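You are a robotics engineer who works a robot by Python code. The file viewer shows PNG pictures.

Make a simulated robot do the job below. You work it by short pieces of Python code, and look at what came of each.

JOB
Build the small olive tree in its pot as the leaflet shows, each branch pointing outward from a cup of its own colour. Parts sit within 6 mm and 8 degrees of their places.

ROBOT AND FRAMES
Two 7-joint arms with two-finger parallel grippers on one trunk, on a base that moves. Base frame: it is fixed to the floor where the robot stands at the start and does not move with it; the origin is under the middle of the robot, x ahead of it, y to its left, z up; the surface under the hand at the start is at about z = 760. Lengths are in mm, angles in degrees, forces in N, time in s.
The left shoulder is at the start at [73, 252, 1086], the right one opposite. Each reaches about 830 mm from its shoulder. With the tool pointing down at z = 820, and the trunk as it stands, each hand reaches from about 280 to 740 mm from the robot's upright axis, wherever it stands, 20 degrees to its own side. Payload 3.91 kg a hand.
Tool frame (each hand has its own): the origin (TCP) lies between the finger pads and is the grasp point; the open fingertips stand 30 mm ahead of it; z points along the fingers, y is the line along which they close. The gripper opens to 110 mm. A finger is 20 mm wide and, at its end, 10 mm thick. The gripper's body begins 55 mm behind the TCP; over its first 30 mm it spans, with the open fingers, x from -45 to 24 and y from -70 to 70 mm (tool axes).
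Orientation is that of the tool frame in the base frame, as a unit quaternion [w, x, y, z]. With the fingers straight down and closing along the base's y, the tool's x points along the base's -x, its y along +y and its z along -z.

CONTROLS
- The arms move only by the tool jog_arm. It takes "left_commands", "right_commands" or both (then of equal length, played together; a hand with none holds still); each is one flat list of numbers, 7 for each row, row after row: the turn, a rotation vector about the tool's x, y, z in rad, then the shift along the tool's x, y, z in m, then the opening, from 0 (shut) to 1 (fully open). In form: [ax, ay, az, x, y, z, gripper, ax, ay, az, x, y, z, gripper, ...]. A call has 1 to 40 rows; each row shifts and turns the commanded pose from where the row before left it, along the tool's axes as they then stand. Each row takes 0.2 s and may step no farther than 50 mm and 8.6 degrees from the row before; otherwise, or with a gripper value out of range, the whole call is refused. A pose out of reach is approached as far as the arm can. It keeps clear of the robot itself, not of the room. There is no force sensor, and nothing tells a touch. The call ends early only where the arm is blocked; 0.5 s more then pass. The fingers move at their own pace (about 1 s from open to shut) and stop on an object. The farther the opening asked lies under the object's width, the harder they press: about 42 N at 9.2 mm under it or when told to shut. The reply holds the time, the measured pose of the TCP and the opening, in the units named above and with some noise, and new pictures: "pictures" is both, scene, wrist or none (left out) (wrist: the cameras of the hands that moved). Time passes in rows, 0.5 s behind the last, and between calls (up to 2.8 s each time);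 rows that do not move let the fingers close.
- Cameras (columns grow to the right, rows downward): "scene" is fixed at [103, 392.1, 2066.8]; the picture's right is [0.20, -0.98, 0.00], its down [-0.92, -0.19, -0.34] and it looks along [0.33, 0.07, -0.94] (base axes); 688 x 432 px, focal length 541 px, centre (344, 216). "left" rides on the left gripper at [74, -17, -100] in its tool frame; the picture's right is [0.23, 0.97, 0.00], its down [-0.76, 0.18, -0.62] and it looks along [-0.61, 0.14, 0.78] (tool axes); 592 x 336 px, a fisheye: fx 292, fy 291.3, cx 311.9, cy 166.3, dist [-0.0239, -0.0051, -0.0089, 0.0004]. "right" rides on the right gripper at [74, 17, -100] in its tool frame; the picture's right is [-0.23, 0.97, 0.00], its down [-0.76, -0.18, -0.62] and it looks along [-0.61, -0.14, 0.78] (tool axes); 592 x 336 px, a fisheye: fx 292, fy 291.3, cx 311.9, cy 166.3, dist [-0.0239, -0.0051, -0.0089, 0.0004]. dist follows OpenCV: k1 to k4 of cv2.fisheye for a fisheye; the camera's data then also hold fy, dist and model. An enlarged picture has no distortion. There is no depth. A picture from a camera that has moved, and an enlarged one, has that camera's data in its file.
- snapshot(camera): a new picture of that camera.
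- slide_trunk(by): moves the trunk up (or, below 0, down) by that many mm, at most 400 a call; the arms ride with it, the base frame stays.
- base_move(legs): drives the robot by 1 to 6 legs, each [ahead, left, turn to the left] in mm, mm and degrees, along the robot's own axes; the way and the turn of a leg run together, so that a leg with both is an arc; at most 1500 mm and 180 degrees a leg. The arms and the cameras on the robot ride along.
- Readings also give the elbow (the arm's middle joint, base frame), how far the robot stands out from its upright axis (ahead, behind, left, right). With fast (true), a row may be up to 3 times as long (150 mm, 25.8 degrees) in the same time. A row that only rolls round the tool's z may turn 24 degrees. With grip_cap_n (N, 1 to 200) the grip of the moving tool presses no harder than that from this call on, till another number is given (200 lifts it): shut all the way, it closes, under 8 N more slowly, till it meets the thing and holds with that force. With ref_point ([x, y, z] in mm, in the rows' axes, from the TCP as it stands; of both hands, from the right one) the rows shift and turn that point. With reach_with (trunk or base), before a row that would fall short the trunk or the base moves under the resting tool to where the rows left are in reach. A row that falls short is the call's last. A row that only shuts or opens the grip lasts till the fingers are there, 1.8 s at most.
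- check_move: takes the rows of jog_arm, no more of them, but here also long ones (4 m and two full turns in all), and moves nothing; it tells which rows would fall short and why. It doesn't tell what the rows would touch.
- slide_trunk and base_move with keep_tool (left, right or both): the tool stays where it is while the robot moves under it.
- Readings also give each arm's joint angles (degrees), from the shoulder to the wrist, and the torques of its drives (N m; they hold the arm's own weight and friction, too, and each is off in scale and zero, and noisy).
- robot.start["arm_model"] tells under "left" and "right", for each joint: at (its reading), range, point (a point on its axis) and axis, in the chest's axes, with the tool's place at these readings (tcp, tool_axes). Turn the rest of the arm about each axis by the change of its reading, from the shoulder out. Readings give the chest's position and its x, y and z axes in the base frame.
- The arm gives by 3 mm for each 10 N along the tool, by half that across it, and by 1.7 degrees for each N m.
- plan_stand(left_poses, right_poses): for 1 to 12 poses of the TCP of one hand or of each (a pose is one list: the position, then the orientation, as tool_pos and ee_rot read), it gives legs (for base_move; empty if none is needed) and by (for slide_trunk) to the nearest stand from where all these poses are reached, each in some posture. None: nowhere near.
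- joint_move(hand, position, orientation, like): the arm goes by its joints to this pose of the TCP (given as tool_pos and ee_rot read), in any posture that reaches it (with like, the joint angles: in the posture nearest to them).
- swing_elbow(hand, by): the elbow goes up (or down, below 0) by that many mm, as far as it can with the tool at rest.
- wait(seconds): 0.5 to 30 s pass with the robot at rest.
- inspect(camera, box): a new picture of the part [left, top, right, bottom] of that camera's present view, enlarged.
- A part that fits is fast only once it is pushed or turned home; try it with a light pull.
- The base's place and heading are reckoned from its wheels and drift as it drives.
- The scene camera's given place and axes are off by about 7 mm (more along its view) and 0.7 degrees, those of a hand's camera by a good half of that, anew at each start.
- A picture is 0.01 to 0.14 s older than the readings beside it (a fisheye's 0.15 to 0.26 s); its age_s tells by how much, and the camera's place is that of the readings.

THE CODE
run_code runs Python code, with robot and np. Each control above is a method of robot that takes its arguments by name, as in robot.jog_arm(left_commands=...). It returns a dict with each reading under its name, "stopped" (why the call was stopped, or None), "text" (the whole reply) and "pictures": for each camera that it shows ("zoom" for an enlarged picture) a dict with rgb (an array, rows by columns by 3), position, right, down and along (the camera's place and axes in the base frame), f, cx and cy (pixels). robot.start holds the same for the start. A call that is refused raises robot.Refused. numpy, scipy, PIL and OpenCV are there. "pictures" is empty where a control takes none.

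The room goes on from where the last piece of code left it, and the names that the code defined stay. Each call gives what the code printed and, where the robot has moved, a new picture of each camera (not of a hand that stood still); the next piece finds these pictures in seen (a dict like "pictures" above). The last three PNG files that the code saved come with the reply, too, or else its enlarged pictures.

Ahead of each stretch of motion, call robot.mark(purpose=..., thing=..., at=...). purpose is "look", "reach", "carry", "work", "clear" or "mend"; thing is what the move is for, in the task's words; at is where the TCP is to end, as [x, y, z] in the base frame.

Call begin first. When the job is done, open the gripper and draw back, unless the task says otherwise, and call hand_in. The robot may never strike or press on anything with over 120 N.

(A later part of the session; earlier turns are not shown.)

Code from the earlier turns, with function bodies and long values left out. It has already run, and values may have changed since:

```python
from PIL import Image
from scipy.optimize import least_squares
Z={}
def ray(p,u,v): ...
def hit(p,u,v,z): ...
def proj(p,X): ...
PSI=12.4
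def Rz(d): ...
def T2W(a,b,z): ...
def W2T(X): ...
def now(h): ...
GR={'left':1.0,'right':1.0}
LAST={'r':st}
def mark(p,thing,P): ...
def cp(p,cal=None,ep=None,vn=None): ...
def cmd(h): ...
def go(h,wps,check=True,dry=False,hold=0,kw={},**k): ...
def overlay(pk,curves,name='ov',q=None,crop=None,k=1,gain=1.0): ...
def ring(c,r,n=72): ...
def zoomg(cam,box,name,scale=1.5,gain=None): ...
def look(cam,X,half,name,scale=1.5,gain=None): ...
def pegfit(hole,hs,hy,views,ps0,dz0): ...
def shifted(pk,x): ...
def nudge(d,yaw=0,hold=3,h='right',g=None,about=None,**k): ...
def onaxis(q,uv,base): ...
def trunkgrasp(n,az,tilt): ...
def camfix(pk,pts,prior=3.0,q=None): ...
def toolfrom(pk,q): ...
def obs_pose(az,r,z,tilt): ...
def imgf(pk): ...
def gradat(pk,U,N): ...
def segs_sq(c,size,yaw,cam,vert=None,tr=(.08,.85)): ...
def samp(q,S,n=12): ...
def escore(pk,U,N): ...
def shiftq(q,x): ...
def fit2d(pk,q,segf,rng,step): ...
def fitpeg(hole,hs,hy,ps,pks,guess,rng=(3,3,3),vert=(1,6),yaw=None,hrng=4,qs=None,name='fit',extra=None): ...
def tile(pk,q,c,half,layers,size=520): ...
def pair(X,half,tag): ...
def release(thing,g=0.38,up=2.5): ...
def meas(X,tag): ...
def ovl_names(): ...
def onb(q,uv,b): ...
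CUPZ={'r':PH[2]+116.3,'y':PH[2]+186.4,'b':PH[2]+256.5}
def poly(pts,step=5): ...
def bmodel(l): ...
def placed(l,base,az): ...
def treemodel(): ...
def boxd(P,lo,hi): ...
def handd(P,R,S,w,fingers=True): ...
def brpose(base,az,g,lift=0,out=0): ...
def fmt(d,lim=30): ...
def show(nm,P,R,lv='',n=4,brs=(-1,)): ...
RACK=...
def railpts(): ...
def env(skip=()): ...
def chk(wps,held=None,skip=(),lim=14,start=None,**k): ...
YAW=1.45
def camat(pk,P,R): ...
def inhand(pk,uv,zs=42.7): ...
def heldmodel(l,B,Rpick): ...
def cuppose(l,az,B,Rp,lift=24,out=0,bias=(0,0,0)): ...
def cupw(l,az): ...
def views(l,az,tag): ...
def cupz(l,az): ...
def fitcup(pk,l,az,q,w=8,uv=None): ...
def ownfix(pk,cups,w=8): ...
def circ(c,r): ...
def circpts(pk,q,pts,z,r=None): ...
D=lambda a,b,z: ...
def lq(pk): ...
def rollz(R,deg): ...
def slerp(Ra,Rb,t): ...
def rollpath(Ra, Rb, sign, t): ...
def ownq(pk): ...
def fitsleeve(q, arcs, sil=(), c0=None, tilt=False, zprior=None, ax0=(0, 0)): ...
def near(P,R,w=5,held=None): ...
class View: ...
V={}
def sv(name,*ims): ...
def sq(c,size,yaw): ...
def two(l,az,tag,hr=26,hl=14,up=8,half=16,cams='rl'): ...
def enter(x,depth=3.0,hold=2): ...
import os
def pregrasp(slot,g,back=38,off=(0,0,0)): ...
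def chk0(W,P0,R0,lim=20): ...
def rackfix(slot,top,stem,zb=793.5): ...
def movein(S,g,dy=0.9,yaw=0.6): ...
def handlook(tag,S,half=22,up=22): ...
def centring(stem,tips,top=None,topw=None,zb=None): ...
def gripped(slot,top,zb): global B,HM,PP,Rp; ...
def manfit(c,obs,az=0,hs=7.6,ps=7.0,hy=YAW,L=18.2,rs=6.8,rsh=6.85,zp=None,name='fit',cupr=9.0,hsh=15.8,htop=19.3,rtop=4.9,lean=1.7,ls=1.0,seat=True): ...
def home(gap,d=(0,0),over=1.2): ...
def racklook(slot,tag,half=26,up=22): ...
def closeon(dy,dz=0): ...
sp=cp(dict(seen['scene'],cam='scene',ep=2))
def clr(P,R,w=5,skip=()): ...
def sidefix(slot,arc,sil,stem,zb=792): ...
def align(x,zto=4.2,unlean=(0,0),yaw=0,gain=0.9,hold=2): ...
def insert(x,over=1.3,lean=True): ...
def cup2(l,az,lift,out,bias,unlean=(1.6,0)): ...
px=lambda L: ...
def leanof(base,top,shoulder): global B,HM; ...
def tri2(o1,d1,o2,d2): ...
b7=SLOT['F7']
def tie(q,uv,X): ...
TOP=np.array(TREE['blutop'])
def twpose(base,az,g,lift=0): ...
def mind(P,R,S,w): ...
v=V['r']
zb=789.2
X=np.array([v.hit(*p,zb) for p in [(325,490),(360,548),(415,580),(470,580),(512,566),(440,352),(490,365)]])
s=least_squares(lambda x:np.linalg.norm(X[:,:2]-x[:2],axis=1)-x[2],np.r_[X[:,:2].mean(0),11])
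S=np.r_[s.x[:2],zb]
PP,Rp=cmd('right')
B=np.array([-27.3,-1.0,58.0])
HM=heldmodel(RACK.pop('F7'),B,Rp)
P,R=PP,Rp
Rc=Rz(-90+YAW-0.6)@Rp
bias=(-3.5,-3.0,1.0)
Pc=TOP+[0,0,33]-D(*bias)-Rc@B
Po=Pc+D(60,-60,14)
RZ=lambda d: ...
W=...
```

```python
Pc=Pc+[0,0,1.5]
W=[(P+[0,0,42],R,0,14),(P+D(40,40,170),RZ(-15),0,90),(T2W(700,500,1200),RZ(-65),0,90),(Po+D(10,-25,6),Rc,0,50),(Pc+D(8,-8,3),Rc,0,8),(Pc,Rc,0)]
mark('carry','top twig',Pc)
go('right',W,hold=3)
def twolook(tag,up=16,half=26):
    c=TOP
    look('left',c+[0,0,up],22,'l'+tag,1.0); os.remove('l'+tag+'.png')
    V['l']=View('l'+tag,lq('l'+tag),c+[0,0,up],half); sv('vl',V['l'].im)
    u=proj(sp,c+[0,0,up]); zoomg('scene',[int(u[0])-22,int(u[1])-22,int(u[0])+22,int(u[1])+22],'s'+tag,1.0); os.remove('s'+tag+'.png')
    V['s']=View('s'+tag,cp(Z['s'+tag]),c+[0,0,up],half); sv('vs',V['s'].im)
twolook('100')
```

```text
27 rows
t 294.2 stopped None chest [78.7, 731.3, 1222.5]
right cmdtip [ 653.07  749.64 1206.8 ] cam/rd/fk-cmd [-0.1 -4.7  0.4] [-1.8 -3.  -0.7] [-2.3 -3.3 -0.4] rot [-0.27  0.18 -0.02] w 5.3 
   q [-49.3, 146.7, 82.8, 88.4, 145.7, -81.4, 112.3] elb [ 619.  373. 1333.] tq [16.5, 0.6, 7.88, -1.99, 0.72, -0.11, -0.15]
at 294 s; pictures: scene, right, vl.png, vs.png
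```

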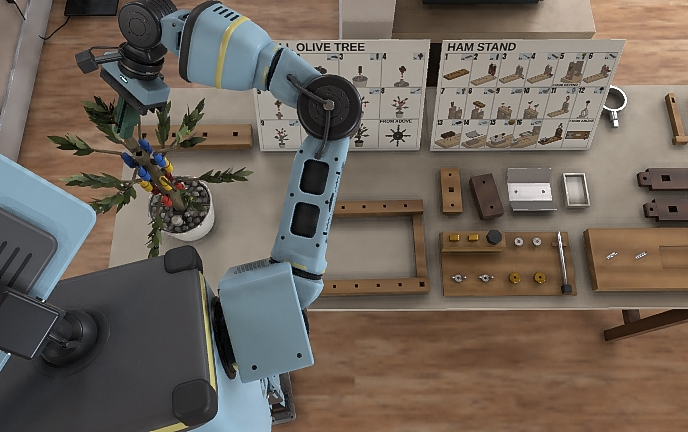

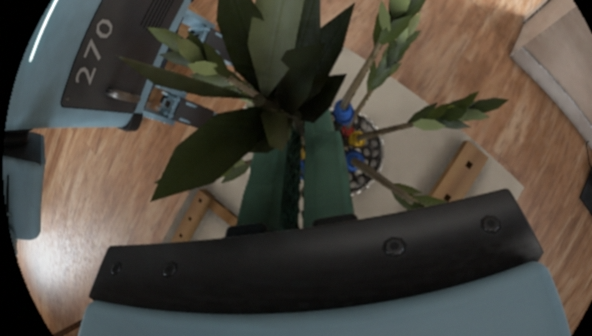

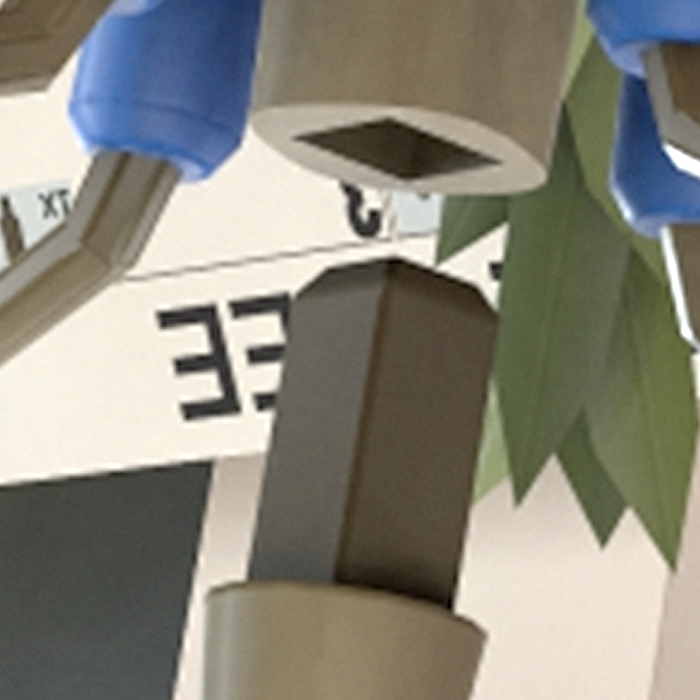

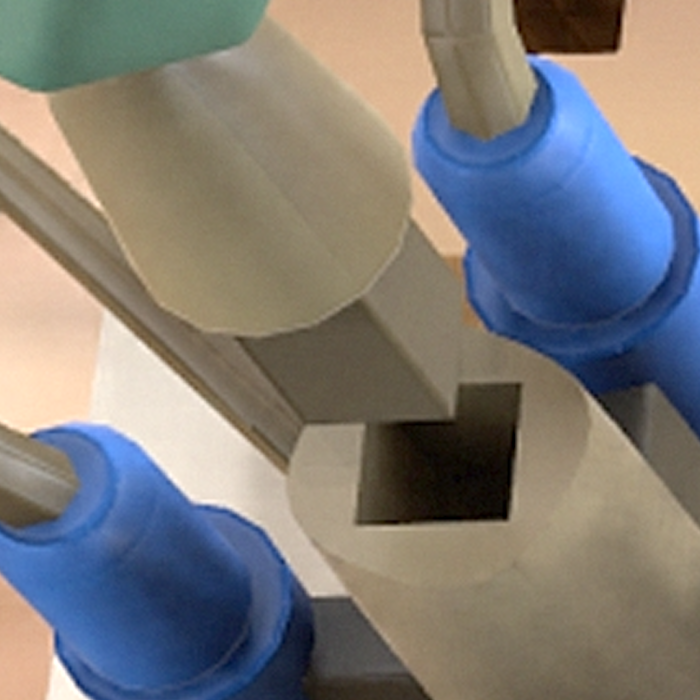

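```python
KT=dict(hs=11.6,ps=11.0,L=22,rs=10.5,rsh=7,rtop=4,cupr=11.3,hsh=22,htop=27,lean=0,ls=3.0)
obs={'s':dict(sig=0.12,hole=[(356,524),(510,520),(522,382)],tip=[(302,423),(456,420),(464,290)],sil=[(240,342),(290,408),(415,222),(455,278)],ridge=[(368,305),(445,405)],arc=[(155,300),(195,328),(250,338),(305,326),(360,296),(398,255),(412,205),(408,165)]),
 'l':dict(hole=[(290,139),(389,118),(506,162),(410,180)],sil=[(290,330),(250,575),(496,350),(454,600)],ridge=[(383,300),(336,575)],tip=[(294,303),(386,286),(499,322)],arc=[(207,595),(240,582),(300,580),(370,588),(440,605),(484,630)])}
x=manfit(TOP,obs,**KT)
```

```text
chamfer top - hole (a,b,z) [ 2.16  0.12 12.08] sd [0.13 0.13 0.21] lean a,b [ 0.1 -0.2] yaw 1.8 L 23.2 r top/base/sh/cup [ 4.  10.4  7.  11.3] cost 12.7 gap to seat 35.3
  s camera off [0.3 0.8 0.5]
  l camera off [-1.  -0.7 -0.2]
at 294 s; pictures: fit.png
```

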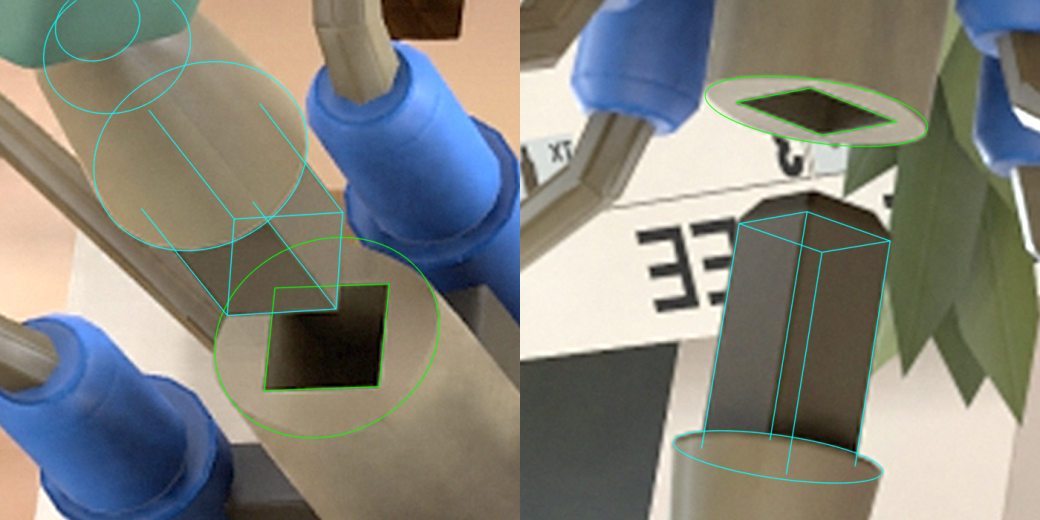

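```python
x2=x.copy(); x2[0]=1.9; x2[1]=0.7
align(x2,zto=5.5,gain=1.0,yaw=-1.5)
twolook('101',up=13)
```

```text
4 rows
t 295.1 stopped None chest [77.7, 730.3, 1226.0]
right cmdtip [ 651.25  748.99 1200.22] cam/rd/fk-cmd [-2.1 -2.4  1.5] [-1.  -1.8  0.7] [-1.5 -2.2  1.1] rot [-0.3   0.06  0.05] w 5.3 
   q [-51.9, 146.0, 84.4, 89.8, 143.5, -80.3, 114.3] elb [ 619.  375. 1327.] tq [16.81, -0.18, 7.75, -2.06, 0.79, -0.01, 0.0]
at 295 s; pictures: scene, right, vl.png, vs.png
```

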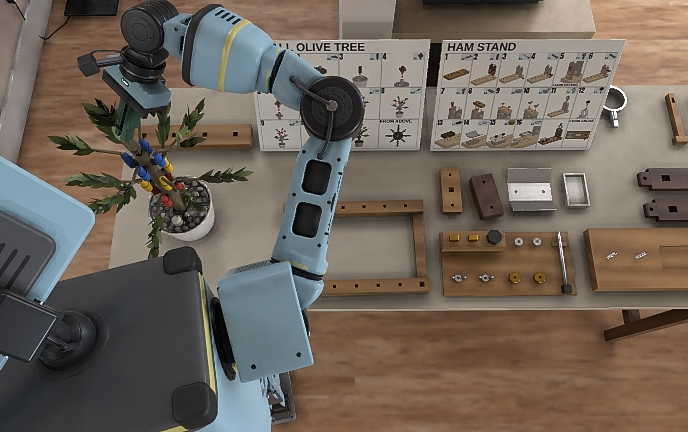

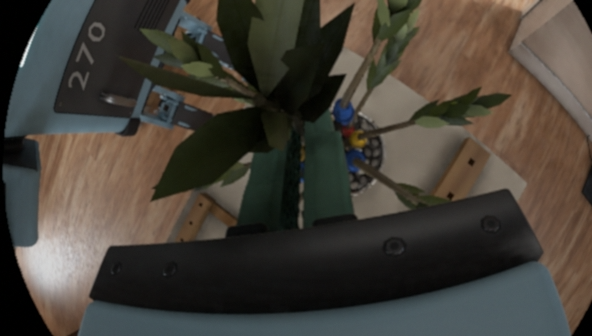

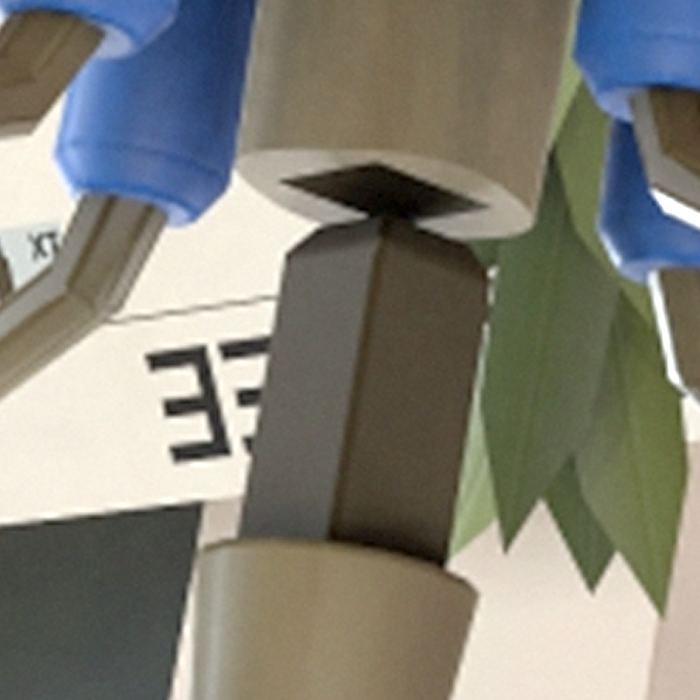

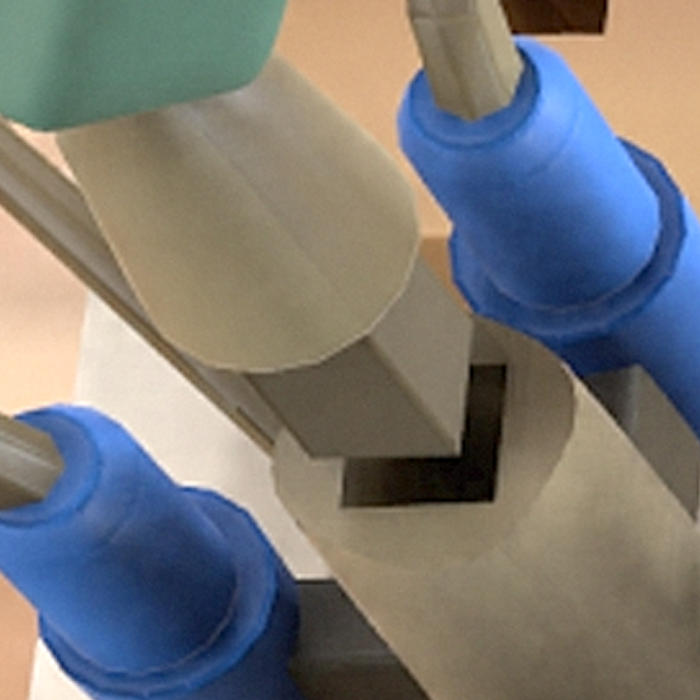

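```python
KT['L']=23.2
obs={'s':dict(sig=0.12,hole=[(341,507),(495,502),(507,364)],tip=[(310,457),(461,456),(474,324)],sil=[(248,377),(298,443),(422,255),(464,312)],ridge=[(374,342),(450,440)],arc=[(162,335),(202,363),(257,373),(312,361),(367,331),(405,290),(419,240),(415,200)]),
 'l':dict(hole=[(276,183),(375,162),(491,206)],sil=[(282,290),(241,535),(487,310),(445,560)],ridge=[(376,258),(329,535)],tip=[(287,262),(379,244),(491,281)],arc=[(198,553),(231,541),(291,538),(361,546),(431,563),(475,589)])}
x=manfit(TOP,obs,**KT)
```

```text
chamfer top - hole (a,b,z) [1.09 0.58 5.65] sd [0.13 0.13 0.22] lean a,b [ 0.  -0.1] yaw 0.7 L 23.5 r top/base/sh/cup [ 4.   10.44  7.   11.3 ] cost 9.7 gap to seat 29.1
  s camera off [0.4 0.7 0.5]
  l camera off [-0.6 -0.2 -0.7]
at 295 s; pictures: fit.png
```

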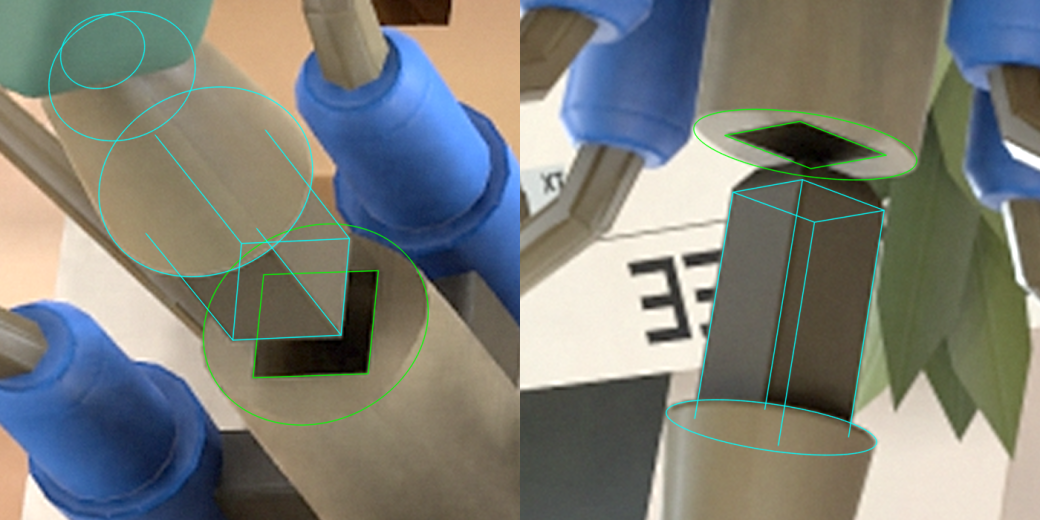

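```python
enter(x,depth=2.5)
twolook('102',up=10)
```

```text
4 rows
t 296.0 stopped None chest [77.7, 730.4, 1225.9]
right cmdtip [ 650.16  748.42 1192.07] cam/rd/fk-cmd [-1.5 -2.8 -0.2] [-2.1 -2.8  1. ] [-1.7 -2.5 -0.1] rot [-0.31  0.16  0.17] w 5.3 
   q [-52.4, 145.5, 83.8, 91.0, 143.0, -79.2, 114.1] elb [ 620.  373. 1326.] tq [15.81, 1.04, 8.22, -2.48, 0.77, -0.02, 0.01]
at 296 s; pictures: scene, right, vl.png, vs.png
```

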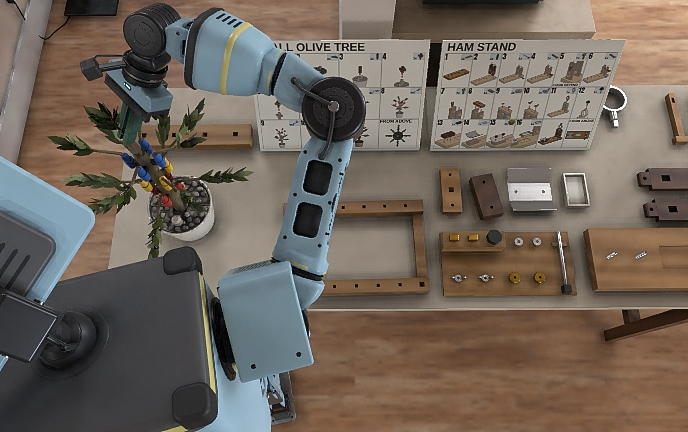

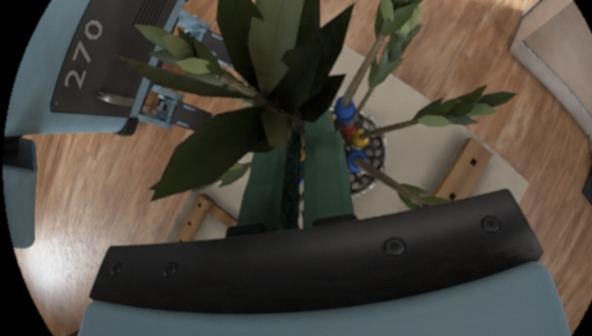

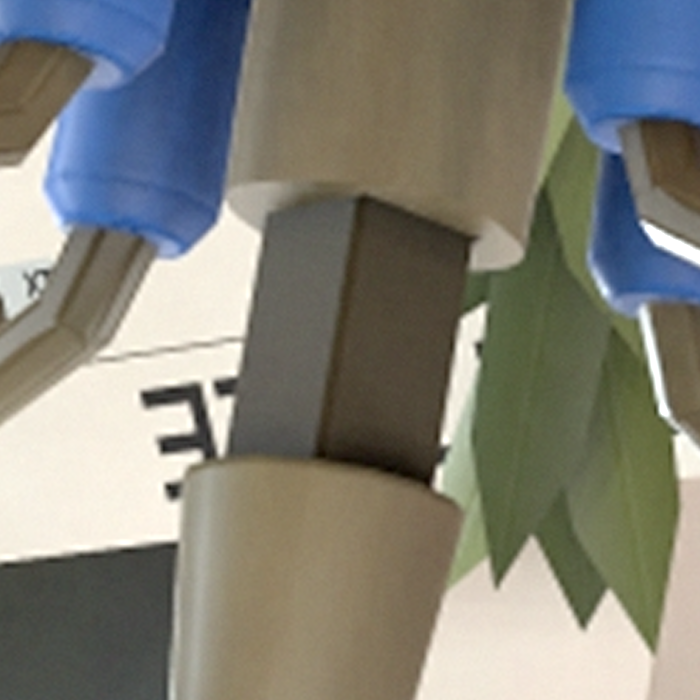

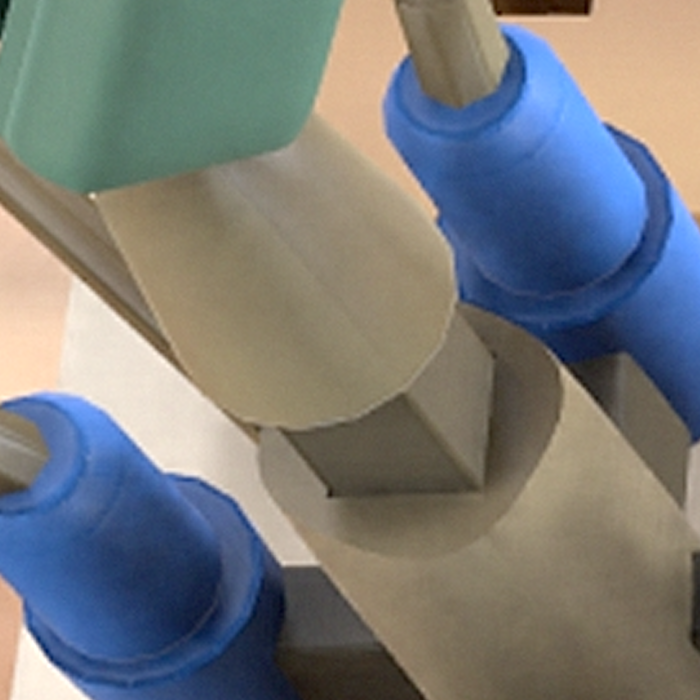

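```python
home(20.8,(0.1,0.1),1.3)
twolook('103',up=8)
```

```text
5 rows
t 297.1 stopped None chest [77.3, 730.1, 1226.1]
right cmdtip [ 650.26  748.52 1169.97] cam/rd/fk-cmd [-2.5 -2.8  1. ] [-1.9 -0.7  1.8] [-1.5 -2.2  1.5] rot [-0.22  0.2   0.2 ] w 5.3 
   q [-53.9, 145.0, 82.5, 92.4, 142.0, -76.9, 113.0] elb [ 621.  368. 1316.] tq [13.6, 0.75, 6.48, -2.34, 0.32, -0.21, -0.05]
at 297 s; pictures: scene, right, vl.png, vs.png
```

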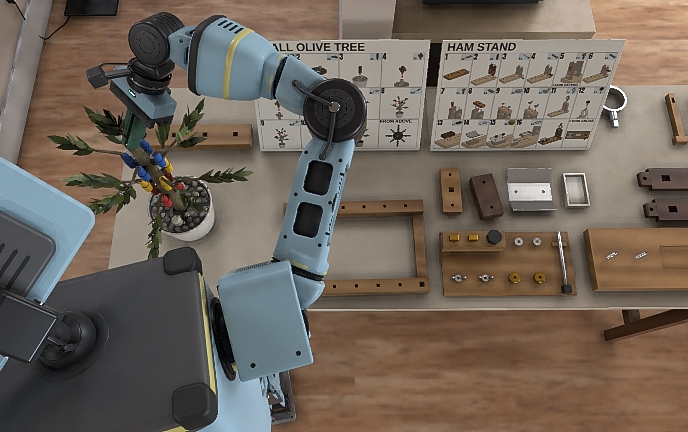

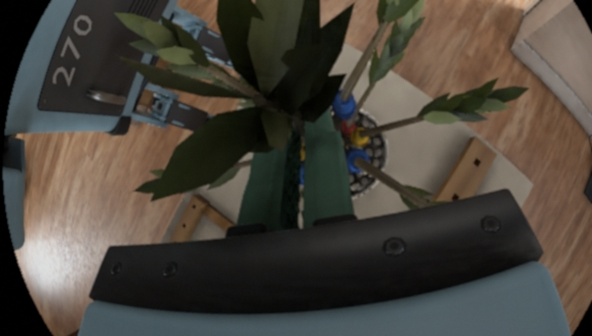

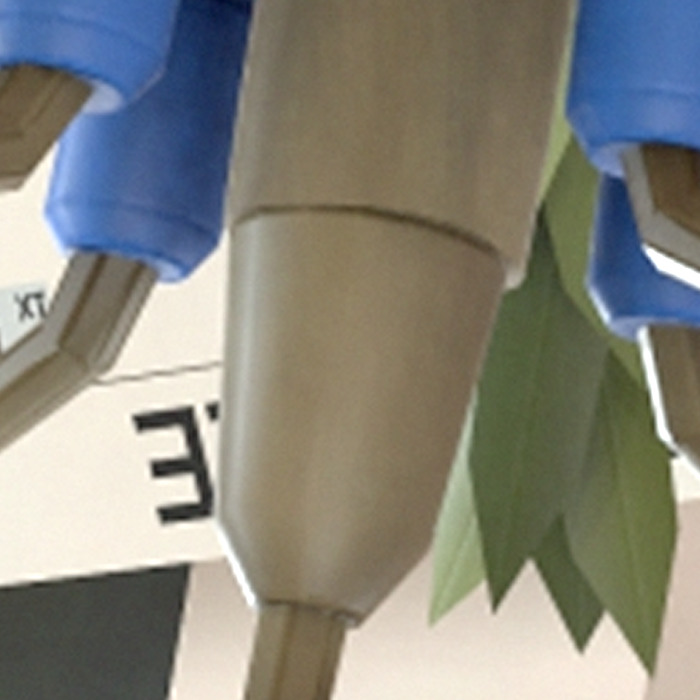

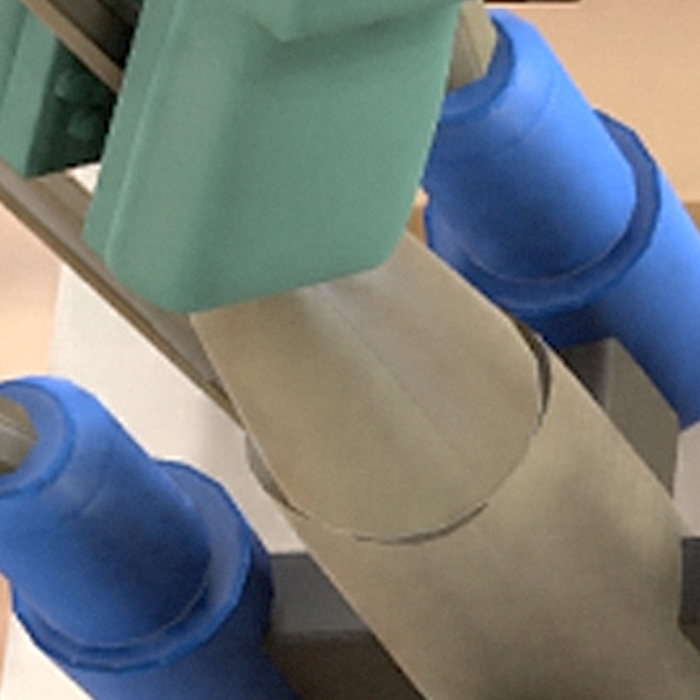

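```python
P0,R0=cmd('right')
Rend=slerp(R0,Rz(30)@R0,1.0)
W=[(P0-85*R0[:,2],R0,0.25,40),(T2W(735,560,1270),slerp(R0,Rend,0.5),0.7,60),(T2W(690,420,1200),Rend,1.0)]
_env=env
def env(skip=()): return np.vstack([_env(skip),placed('t',TOP,-88.55)])
GRs=GR['right']; GR['right']=0.18
chk(W,start=(P0+[0,0,1.3],R0),lim=30)
GR['right']=GRs
go('right',W,dry=True)
print(W2T(cmd('left')[0]),LAST['r'].get('left_grip_width'))
```

```text
13 rows; near: 0[bodyL:10 bumpL:26 fing:4 fingL:10] 1[bodyL:23 fing:7 fingL:11] 2[fing:23 fingL:14] 3[fingL:19] 4[fingL:26]
13 rows; CHECK: every row is in reach
[ 442.74 1010.96 1217.16] 110.1
at 297 s; pictures: scene
```

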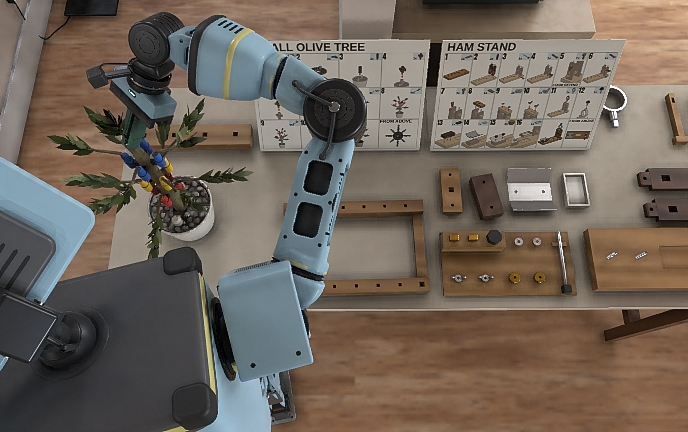

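```python
W=[(P0-90*R0[:,2],R0,0.25,45),(T2W(745,490,1280),Rz(-8)@R0,1.0)]
GRs=GR['right']; GR['right']=0.18
chk(W,start=(P0+[0,0,1.3],R0),lim=45)
GR['right']=GRs
```

```text
11 rows; near: 0[body:31 bodyL:10 bumpL:26 wristL:35 camL:35 fing:4 fingL:10] 1[bodyL:22 bumpL:34 fing:7 fingL:11] 2[bodyL:42 fing:22 fingL:13] 3[fingL:22] 4[fingL:25] 5[fingL:33]
at 297 s; pictures: none, as the robot has not moved
```

```python
release('top twig',0.19,1.3)
mark('clear','top twig',W[-1][0])
go('right',W,hold=1)
look('left',cupw('y',135)+[0,0,20],135,'lfin',1.7)
zoomg('scene',[40,60,270,270],'sfin',1.8)
```

```text
None 21.3
12 rows
t 300.3 stopped None chest [79.6, 731.0, 1222.3]
right cmdtip [ 733.65  505.09 1256.69] cam/rd/fk-cmd [-1.  -2.3  2.3] [-0.1 -1.6  4.5] [-1.4 -2.6  3.1] rot [ 0.08 -0.04  0.35] w 109.9 
   q [-43.2, 124.4, 81.6, 73.9, 143.2, -108.0, 100.4] elb [ 560.  260. 1320.] tq [13.95, 5.24, 7.13, -1.62, 0.79, -0.16, -0.02]
at 300 s; pictures: scene, right, lfin.png, sfin.png
```

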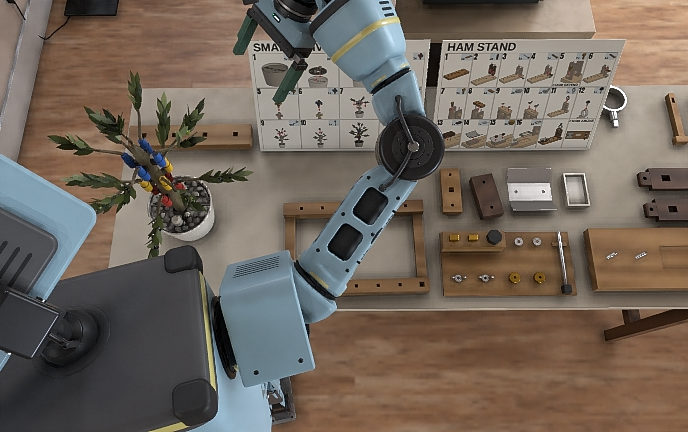

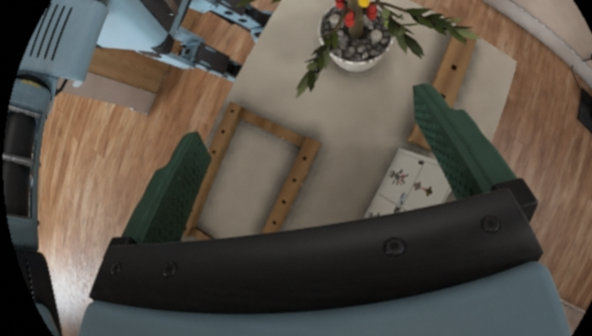

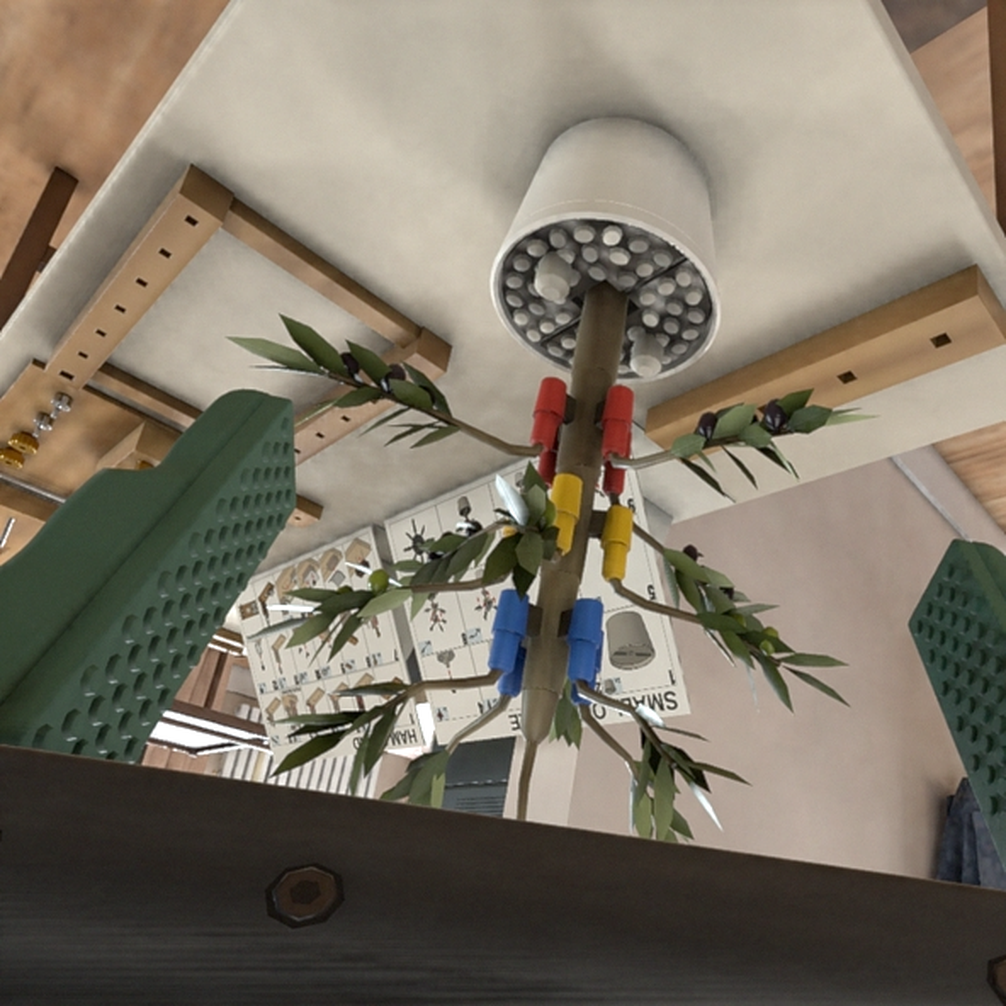

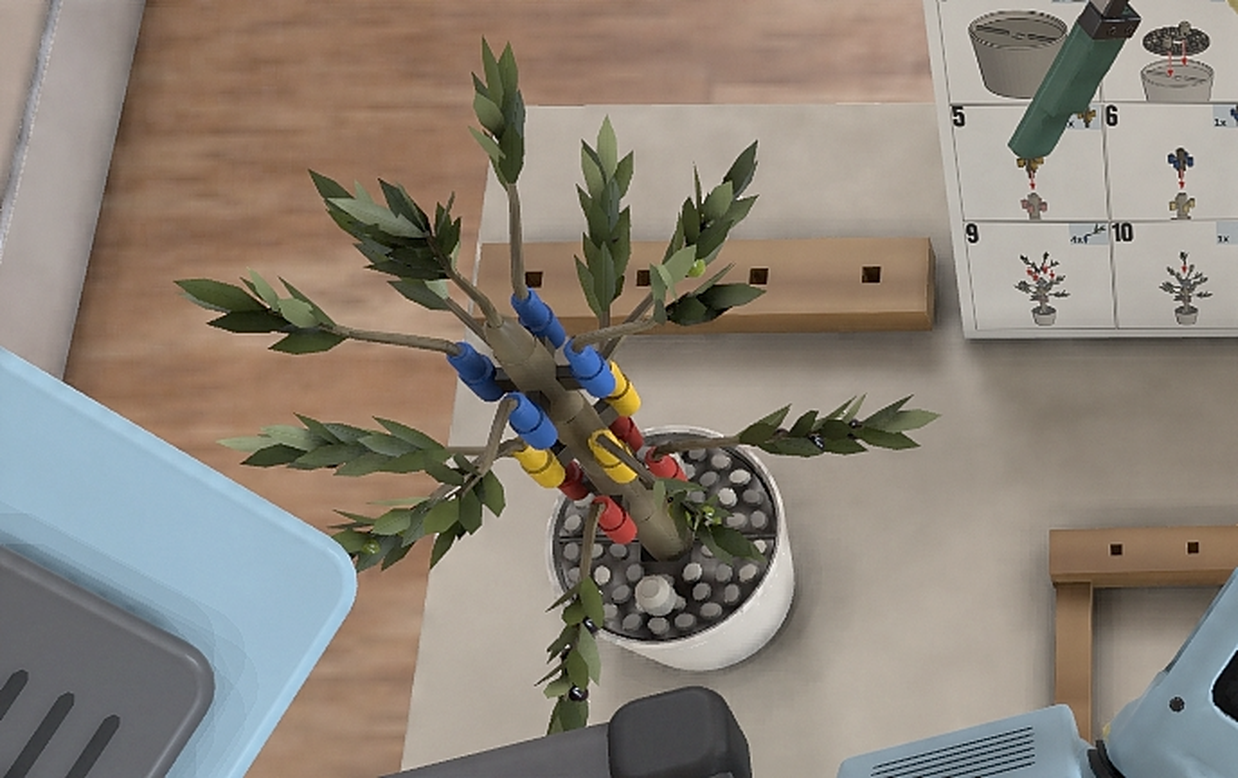

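```python
look('left',cupw('r',135)+[0,0,0],30,'la',1.0); look('left',TOP+[0,0,-50],42,'lb',1.0)
sv('joints',np.asarray(Image.open('la.png')),np.asarray(Image.open('lb.png'))); os.remove('la.png'); os.remove('lb.png')
zoomg('scene',[110,130,200,220],'sj',1.8)
q=cp(Z['sfin'])
tips={('r',0):(606,117),('r',90):(220,441),('r',270):(941,415),('y',315):(757,141),('b',0):(484,36),('b',90):(176,281),('b',270):(766,291)}
for (l,az),u in tips.items():
    # leaf tip: height from the branch model, heading from the cup
    for h in {'r':(55,),'y':(85,),'b':(95,)}[l]:
        d=W2T(hit(q,*u,CUPZ[l]+h))-W2T(cupw(l,az)); print(l,az,'heading',round((np.degrees(np.arctan2(d[1],d[0]))-YAW-az+180)%360-180,1),'reach',round(np.hypot(*d[:2])))
ql=lq('lb')
cur=[(ring(TOP,11.3),(0,255,0))]+[(ring(cupw(l,az),9.1),(0,255,0)) for l,az in (('b',90),('b',180),('y',45),('y',135))]
overlay('lb',cur,name='ov',q=ql,k=1.5)
```

```text
r 0 heading 1.0 reach 178
r 90 heading -0.9 reach 176
r 270 heading 0.9 reach 172
y 315 heading 1.8 reach 140
b 0 heading 1.2 reach 109
b 90 heading -2.3 reach 108
b 270 heading -6.0 reach 118
at 300 s; pictures: joints.png, sj.png, ov.png
```

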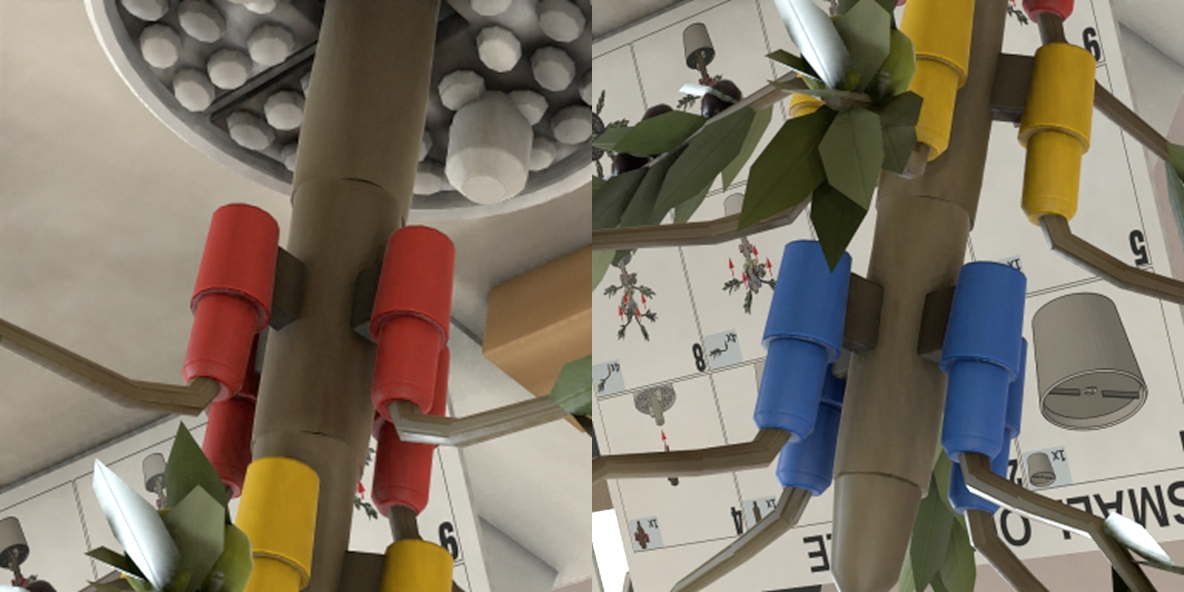

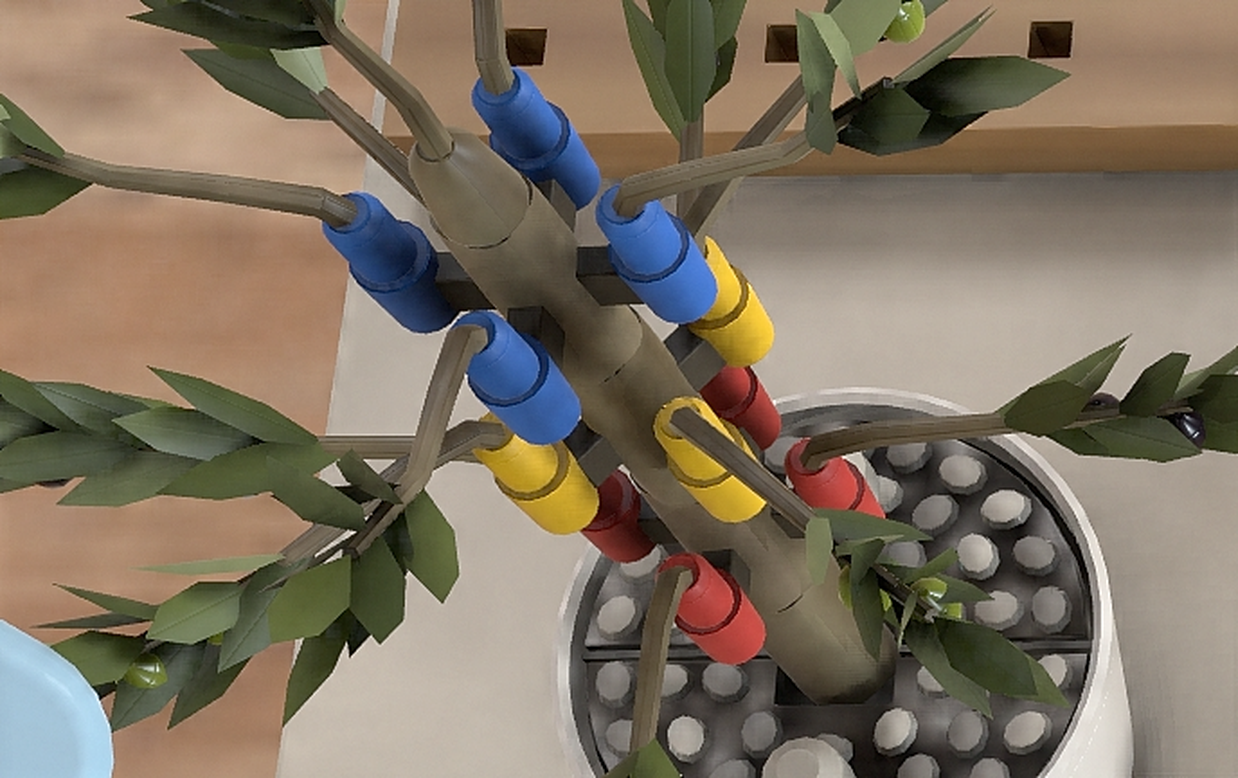

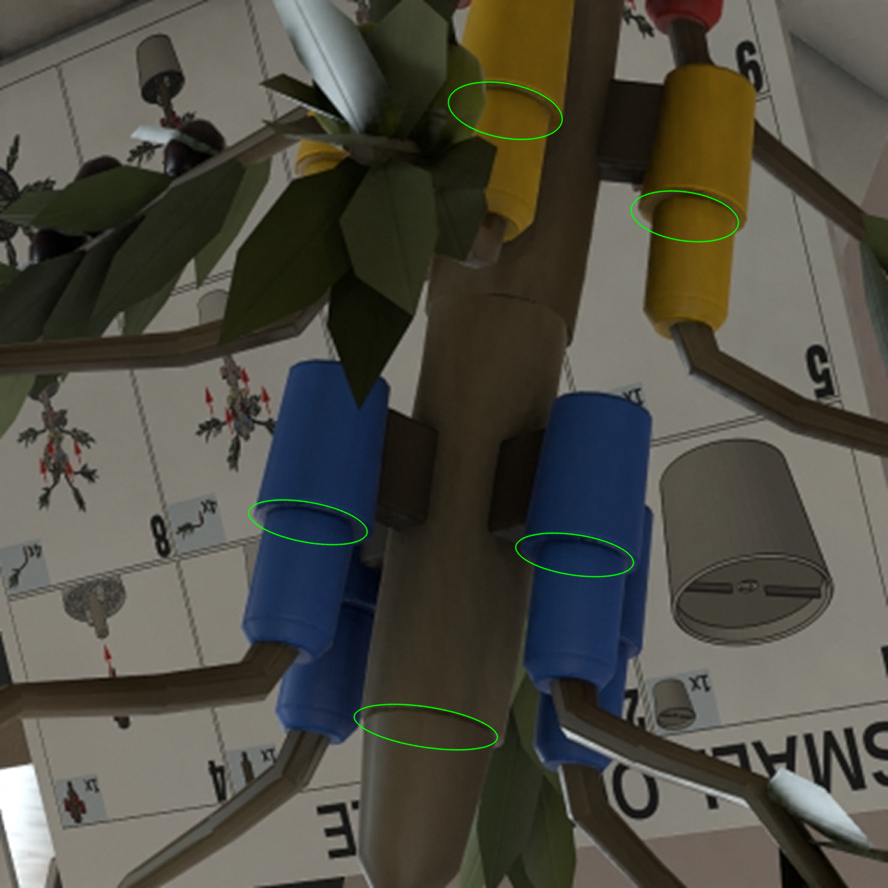

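```python
look('left',TOP+[0,0,5],62,'lst',2.0)
zoomg('scene',[85,105,195,205],'sst',2.0)
```

```text
at 300 s; pictures: lst.png, sst.png
```

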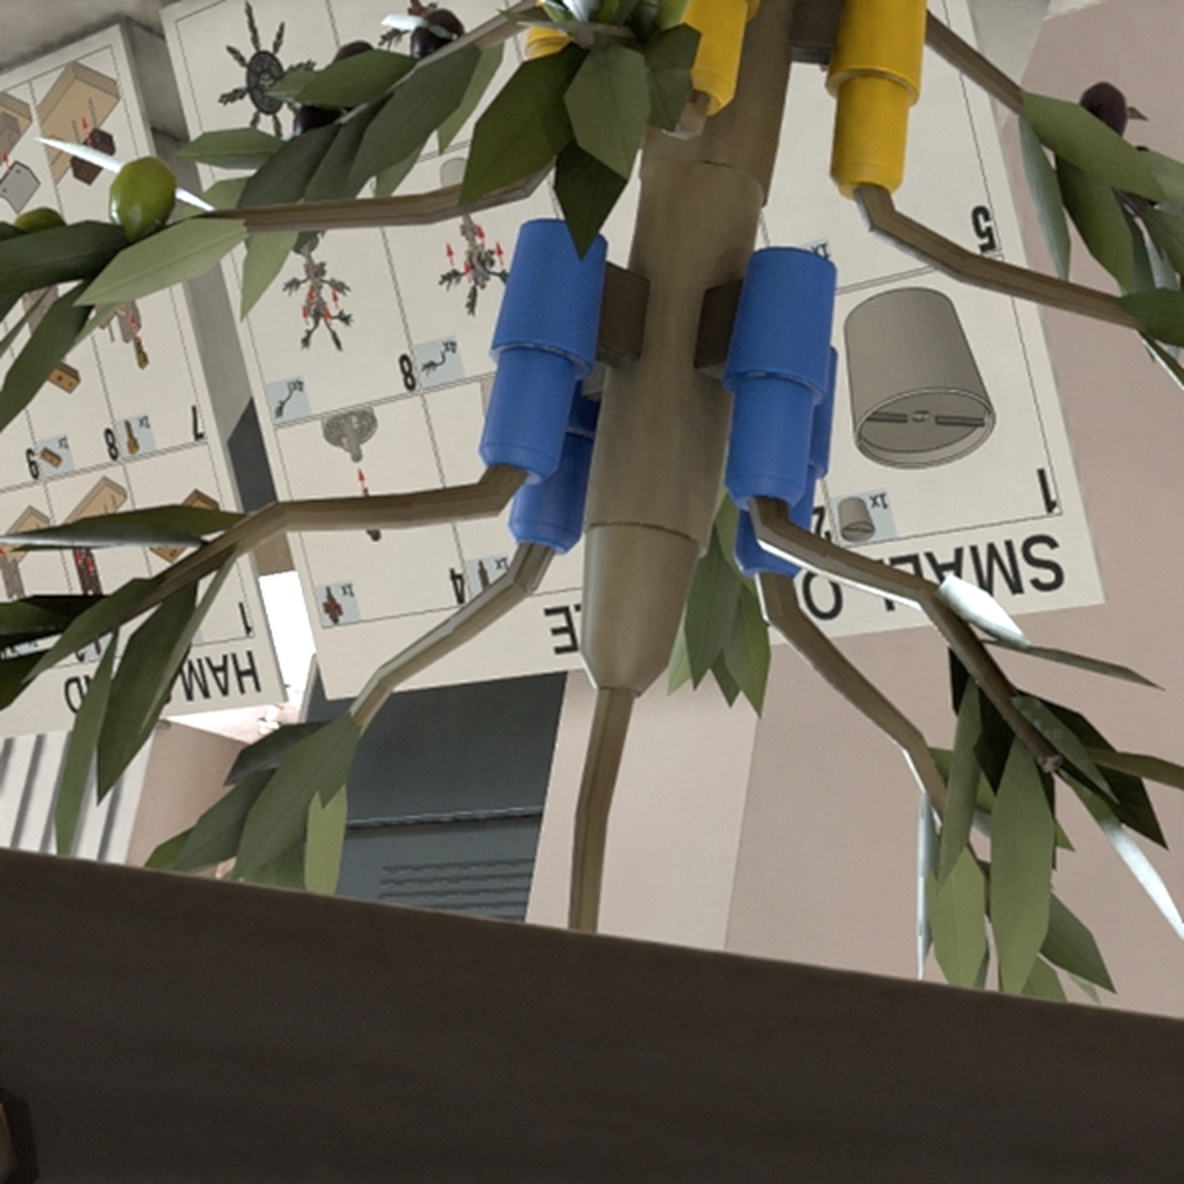

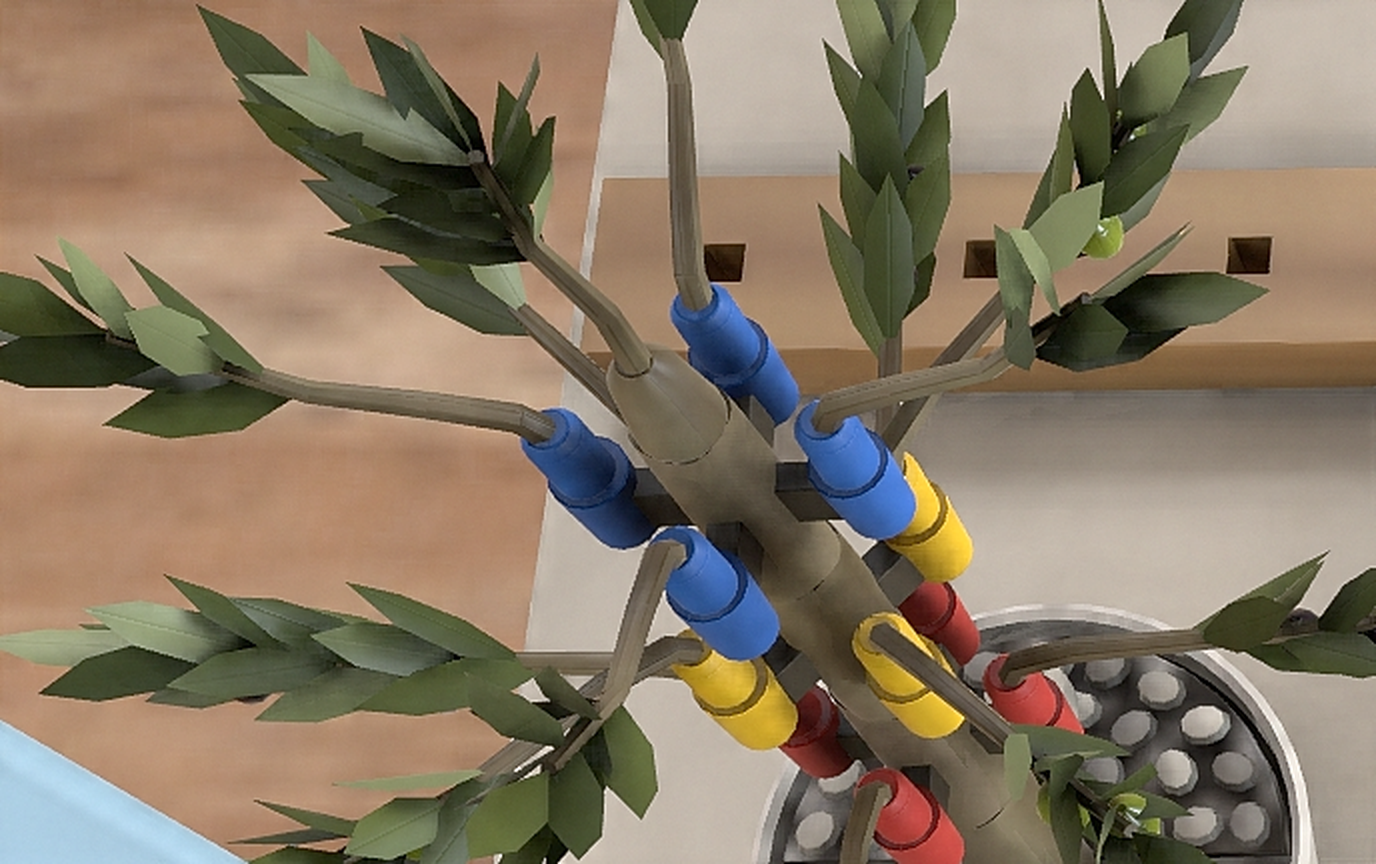

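```python
qs=tie(cp(Z['sst']),(682,418),TOP); ql=tie(lq('lst'),(646,540),TOP)
pts={180:((660,558),(492,499),(617,690),(278,516)),90:((522,421),(772,530),(295,385),(930,592)),270:((833,405),(526,579),(988,367),(385,679)),0:((690,279),(783,612),(676,68),(912,742))}
for az,(s1,l1,s2,l2) in pts.items():
    A1,e1=tri2(*ray(qs,*s1),*ray(ql,*l1)); A2,e2=tri2(*ray(qs,*s2),*ray(ql,*l2)); d=W2T(A2)-W2T(A1)
    print('blue',az,'heading',round((np.degrees(np.arctan2(d[1],d[0]))-YAW-az+180)%360-180,1),'slope',round(np.degrees(np.arctan2(d[2],np.hypot(*d[:2]))),1),'bend in cup frame',(Rz(PSI+YAW+az).T@(A2-cupw('b',az))).round(1),round(e1,1),round(e2,1))
```

```text
blue 180 heading 0.7 slope 22.1 bend in cup frame [44.6 -0.2 43.1] 0.6 0.8
blue 90 heading -0.3 slope 22.3 bend in cup frame [46.3  0.6 43.8] 0.2 3.2
blue 270 heading -0.9 slope 22.6 bend in cup frame [43.7 -0.4 43.6] 0.2 0.0
blue 0 heading -0.6 slope 21.7 bend in cup frame [45.7  0.3 44. ] 1.9 2.8
at 300 s; pictures: none, as the robot has not moved
```

Request:
hand_in()

```text
Handed in.
```

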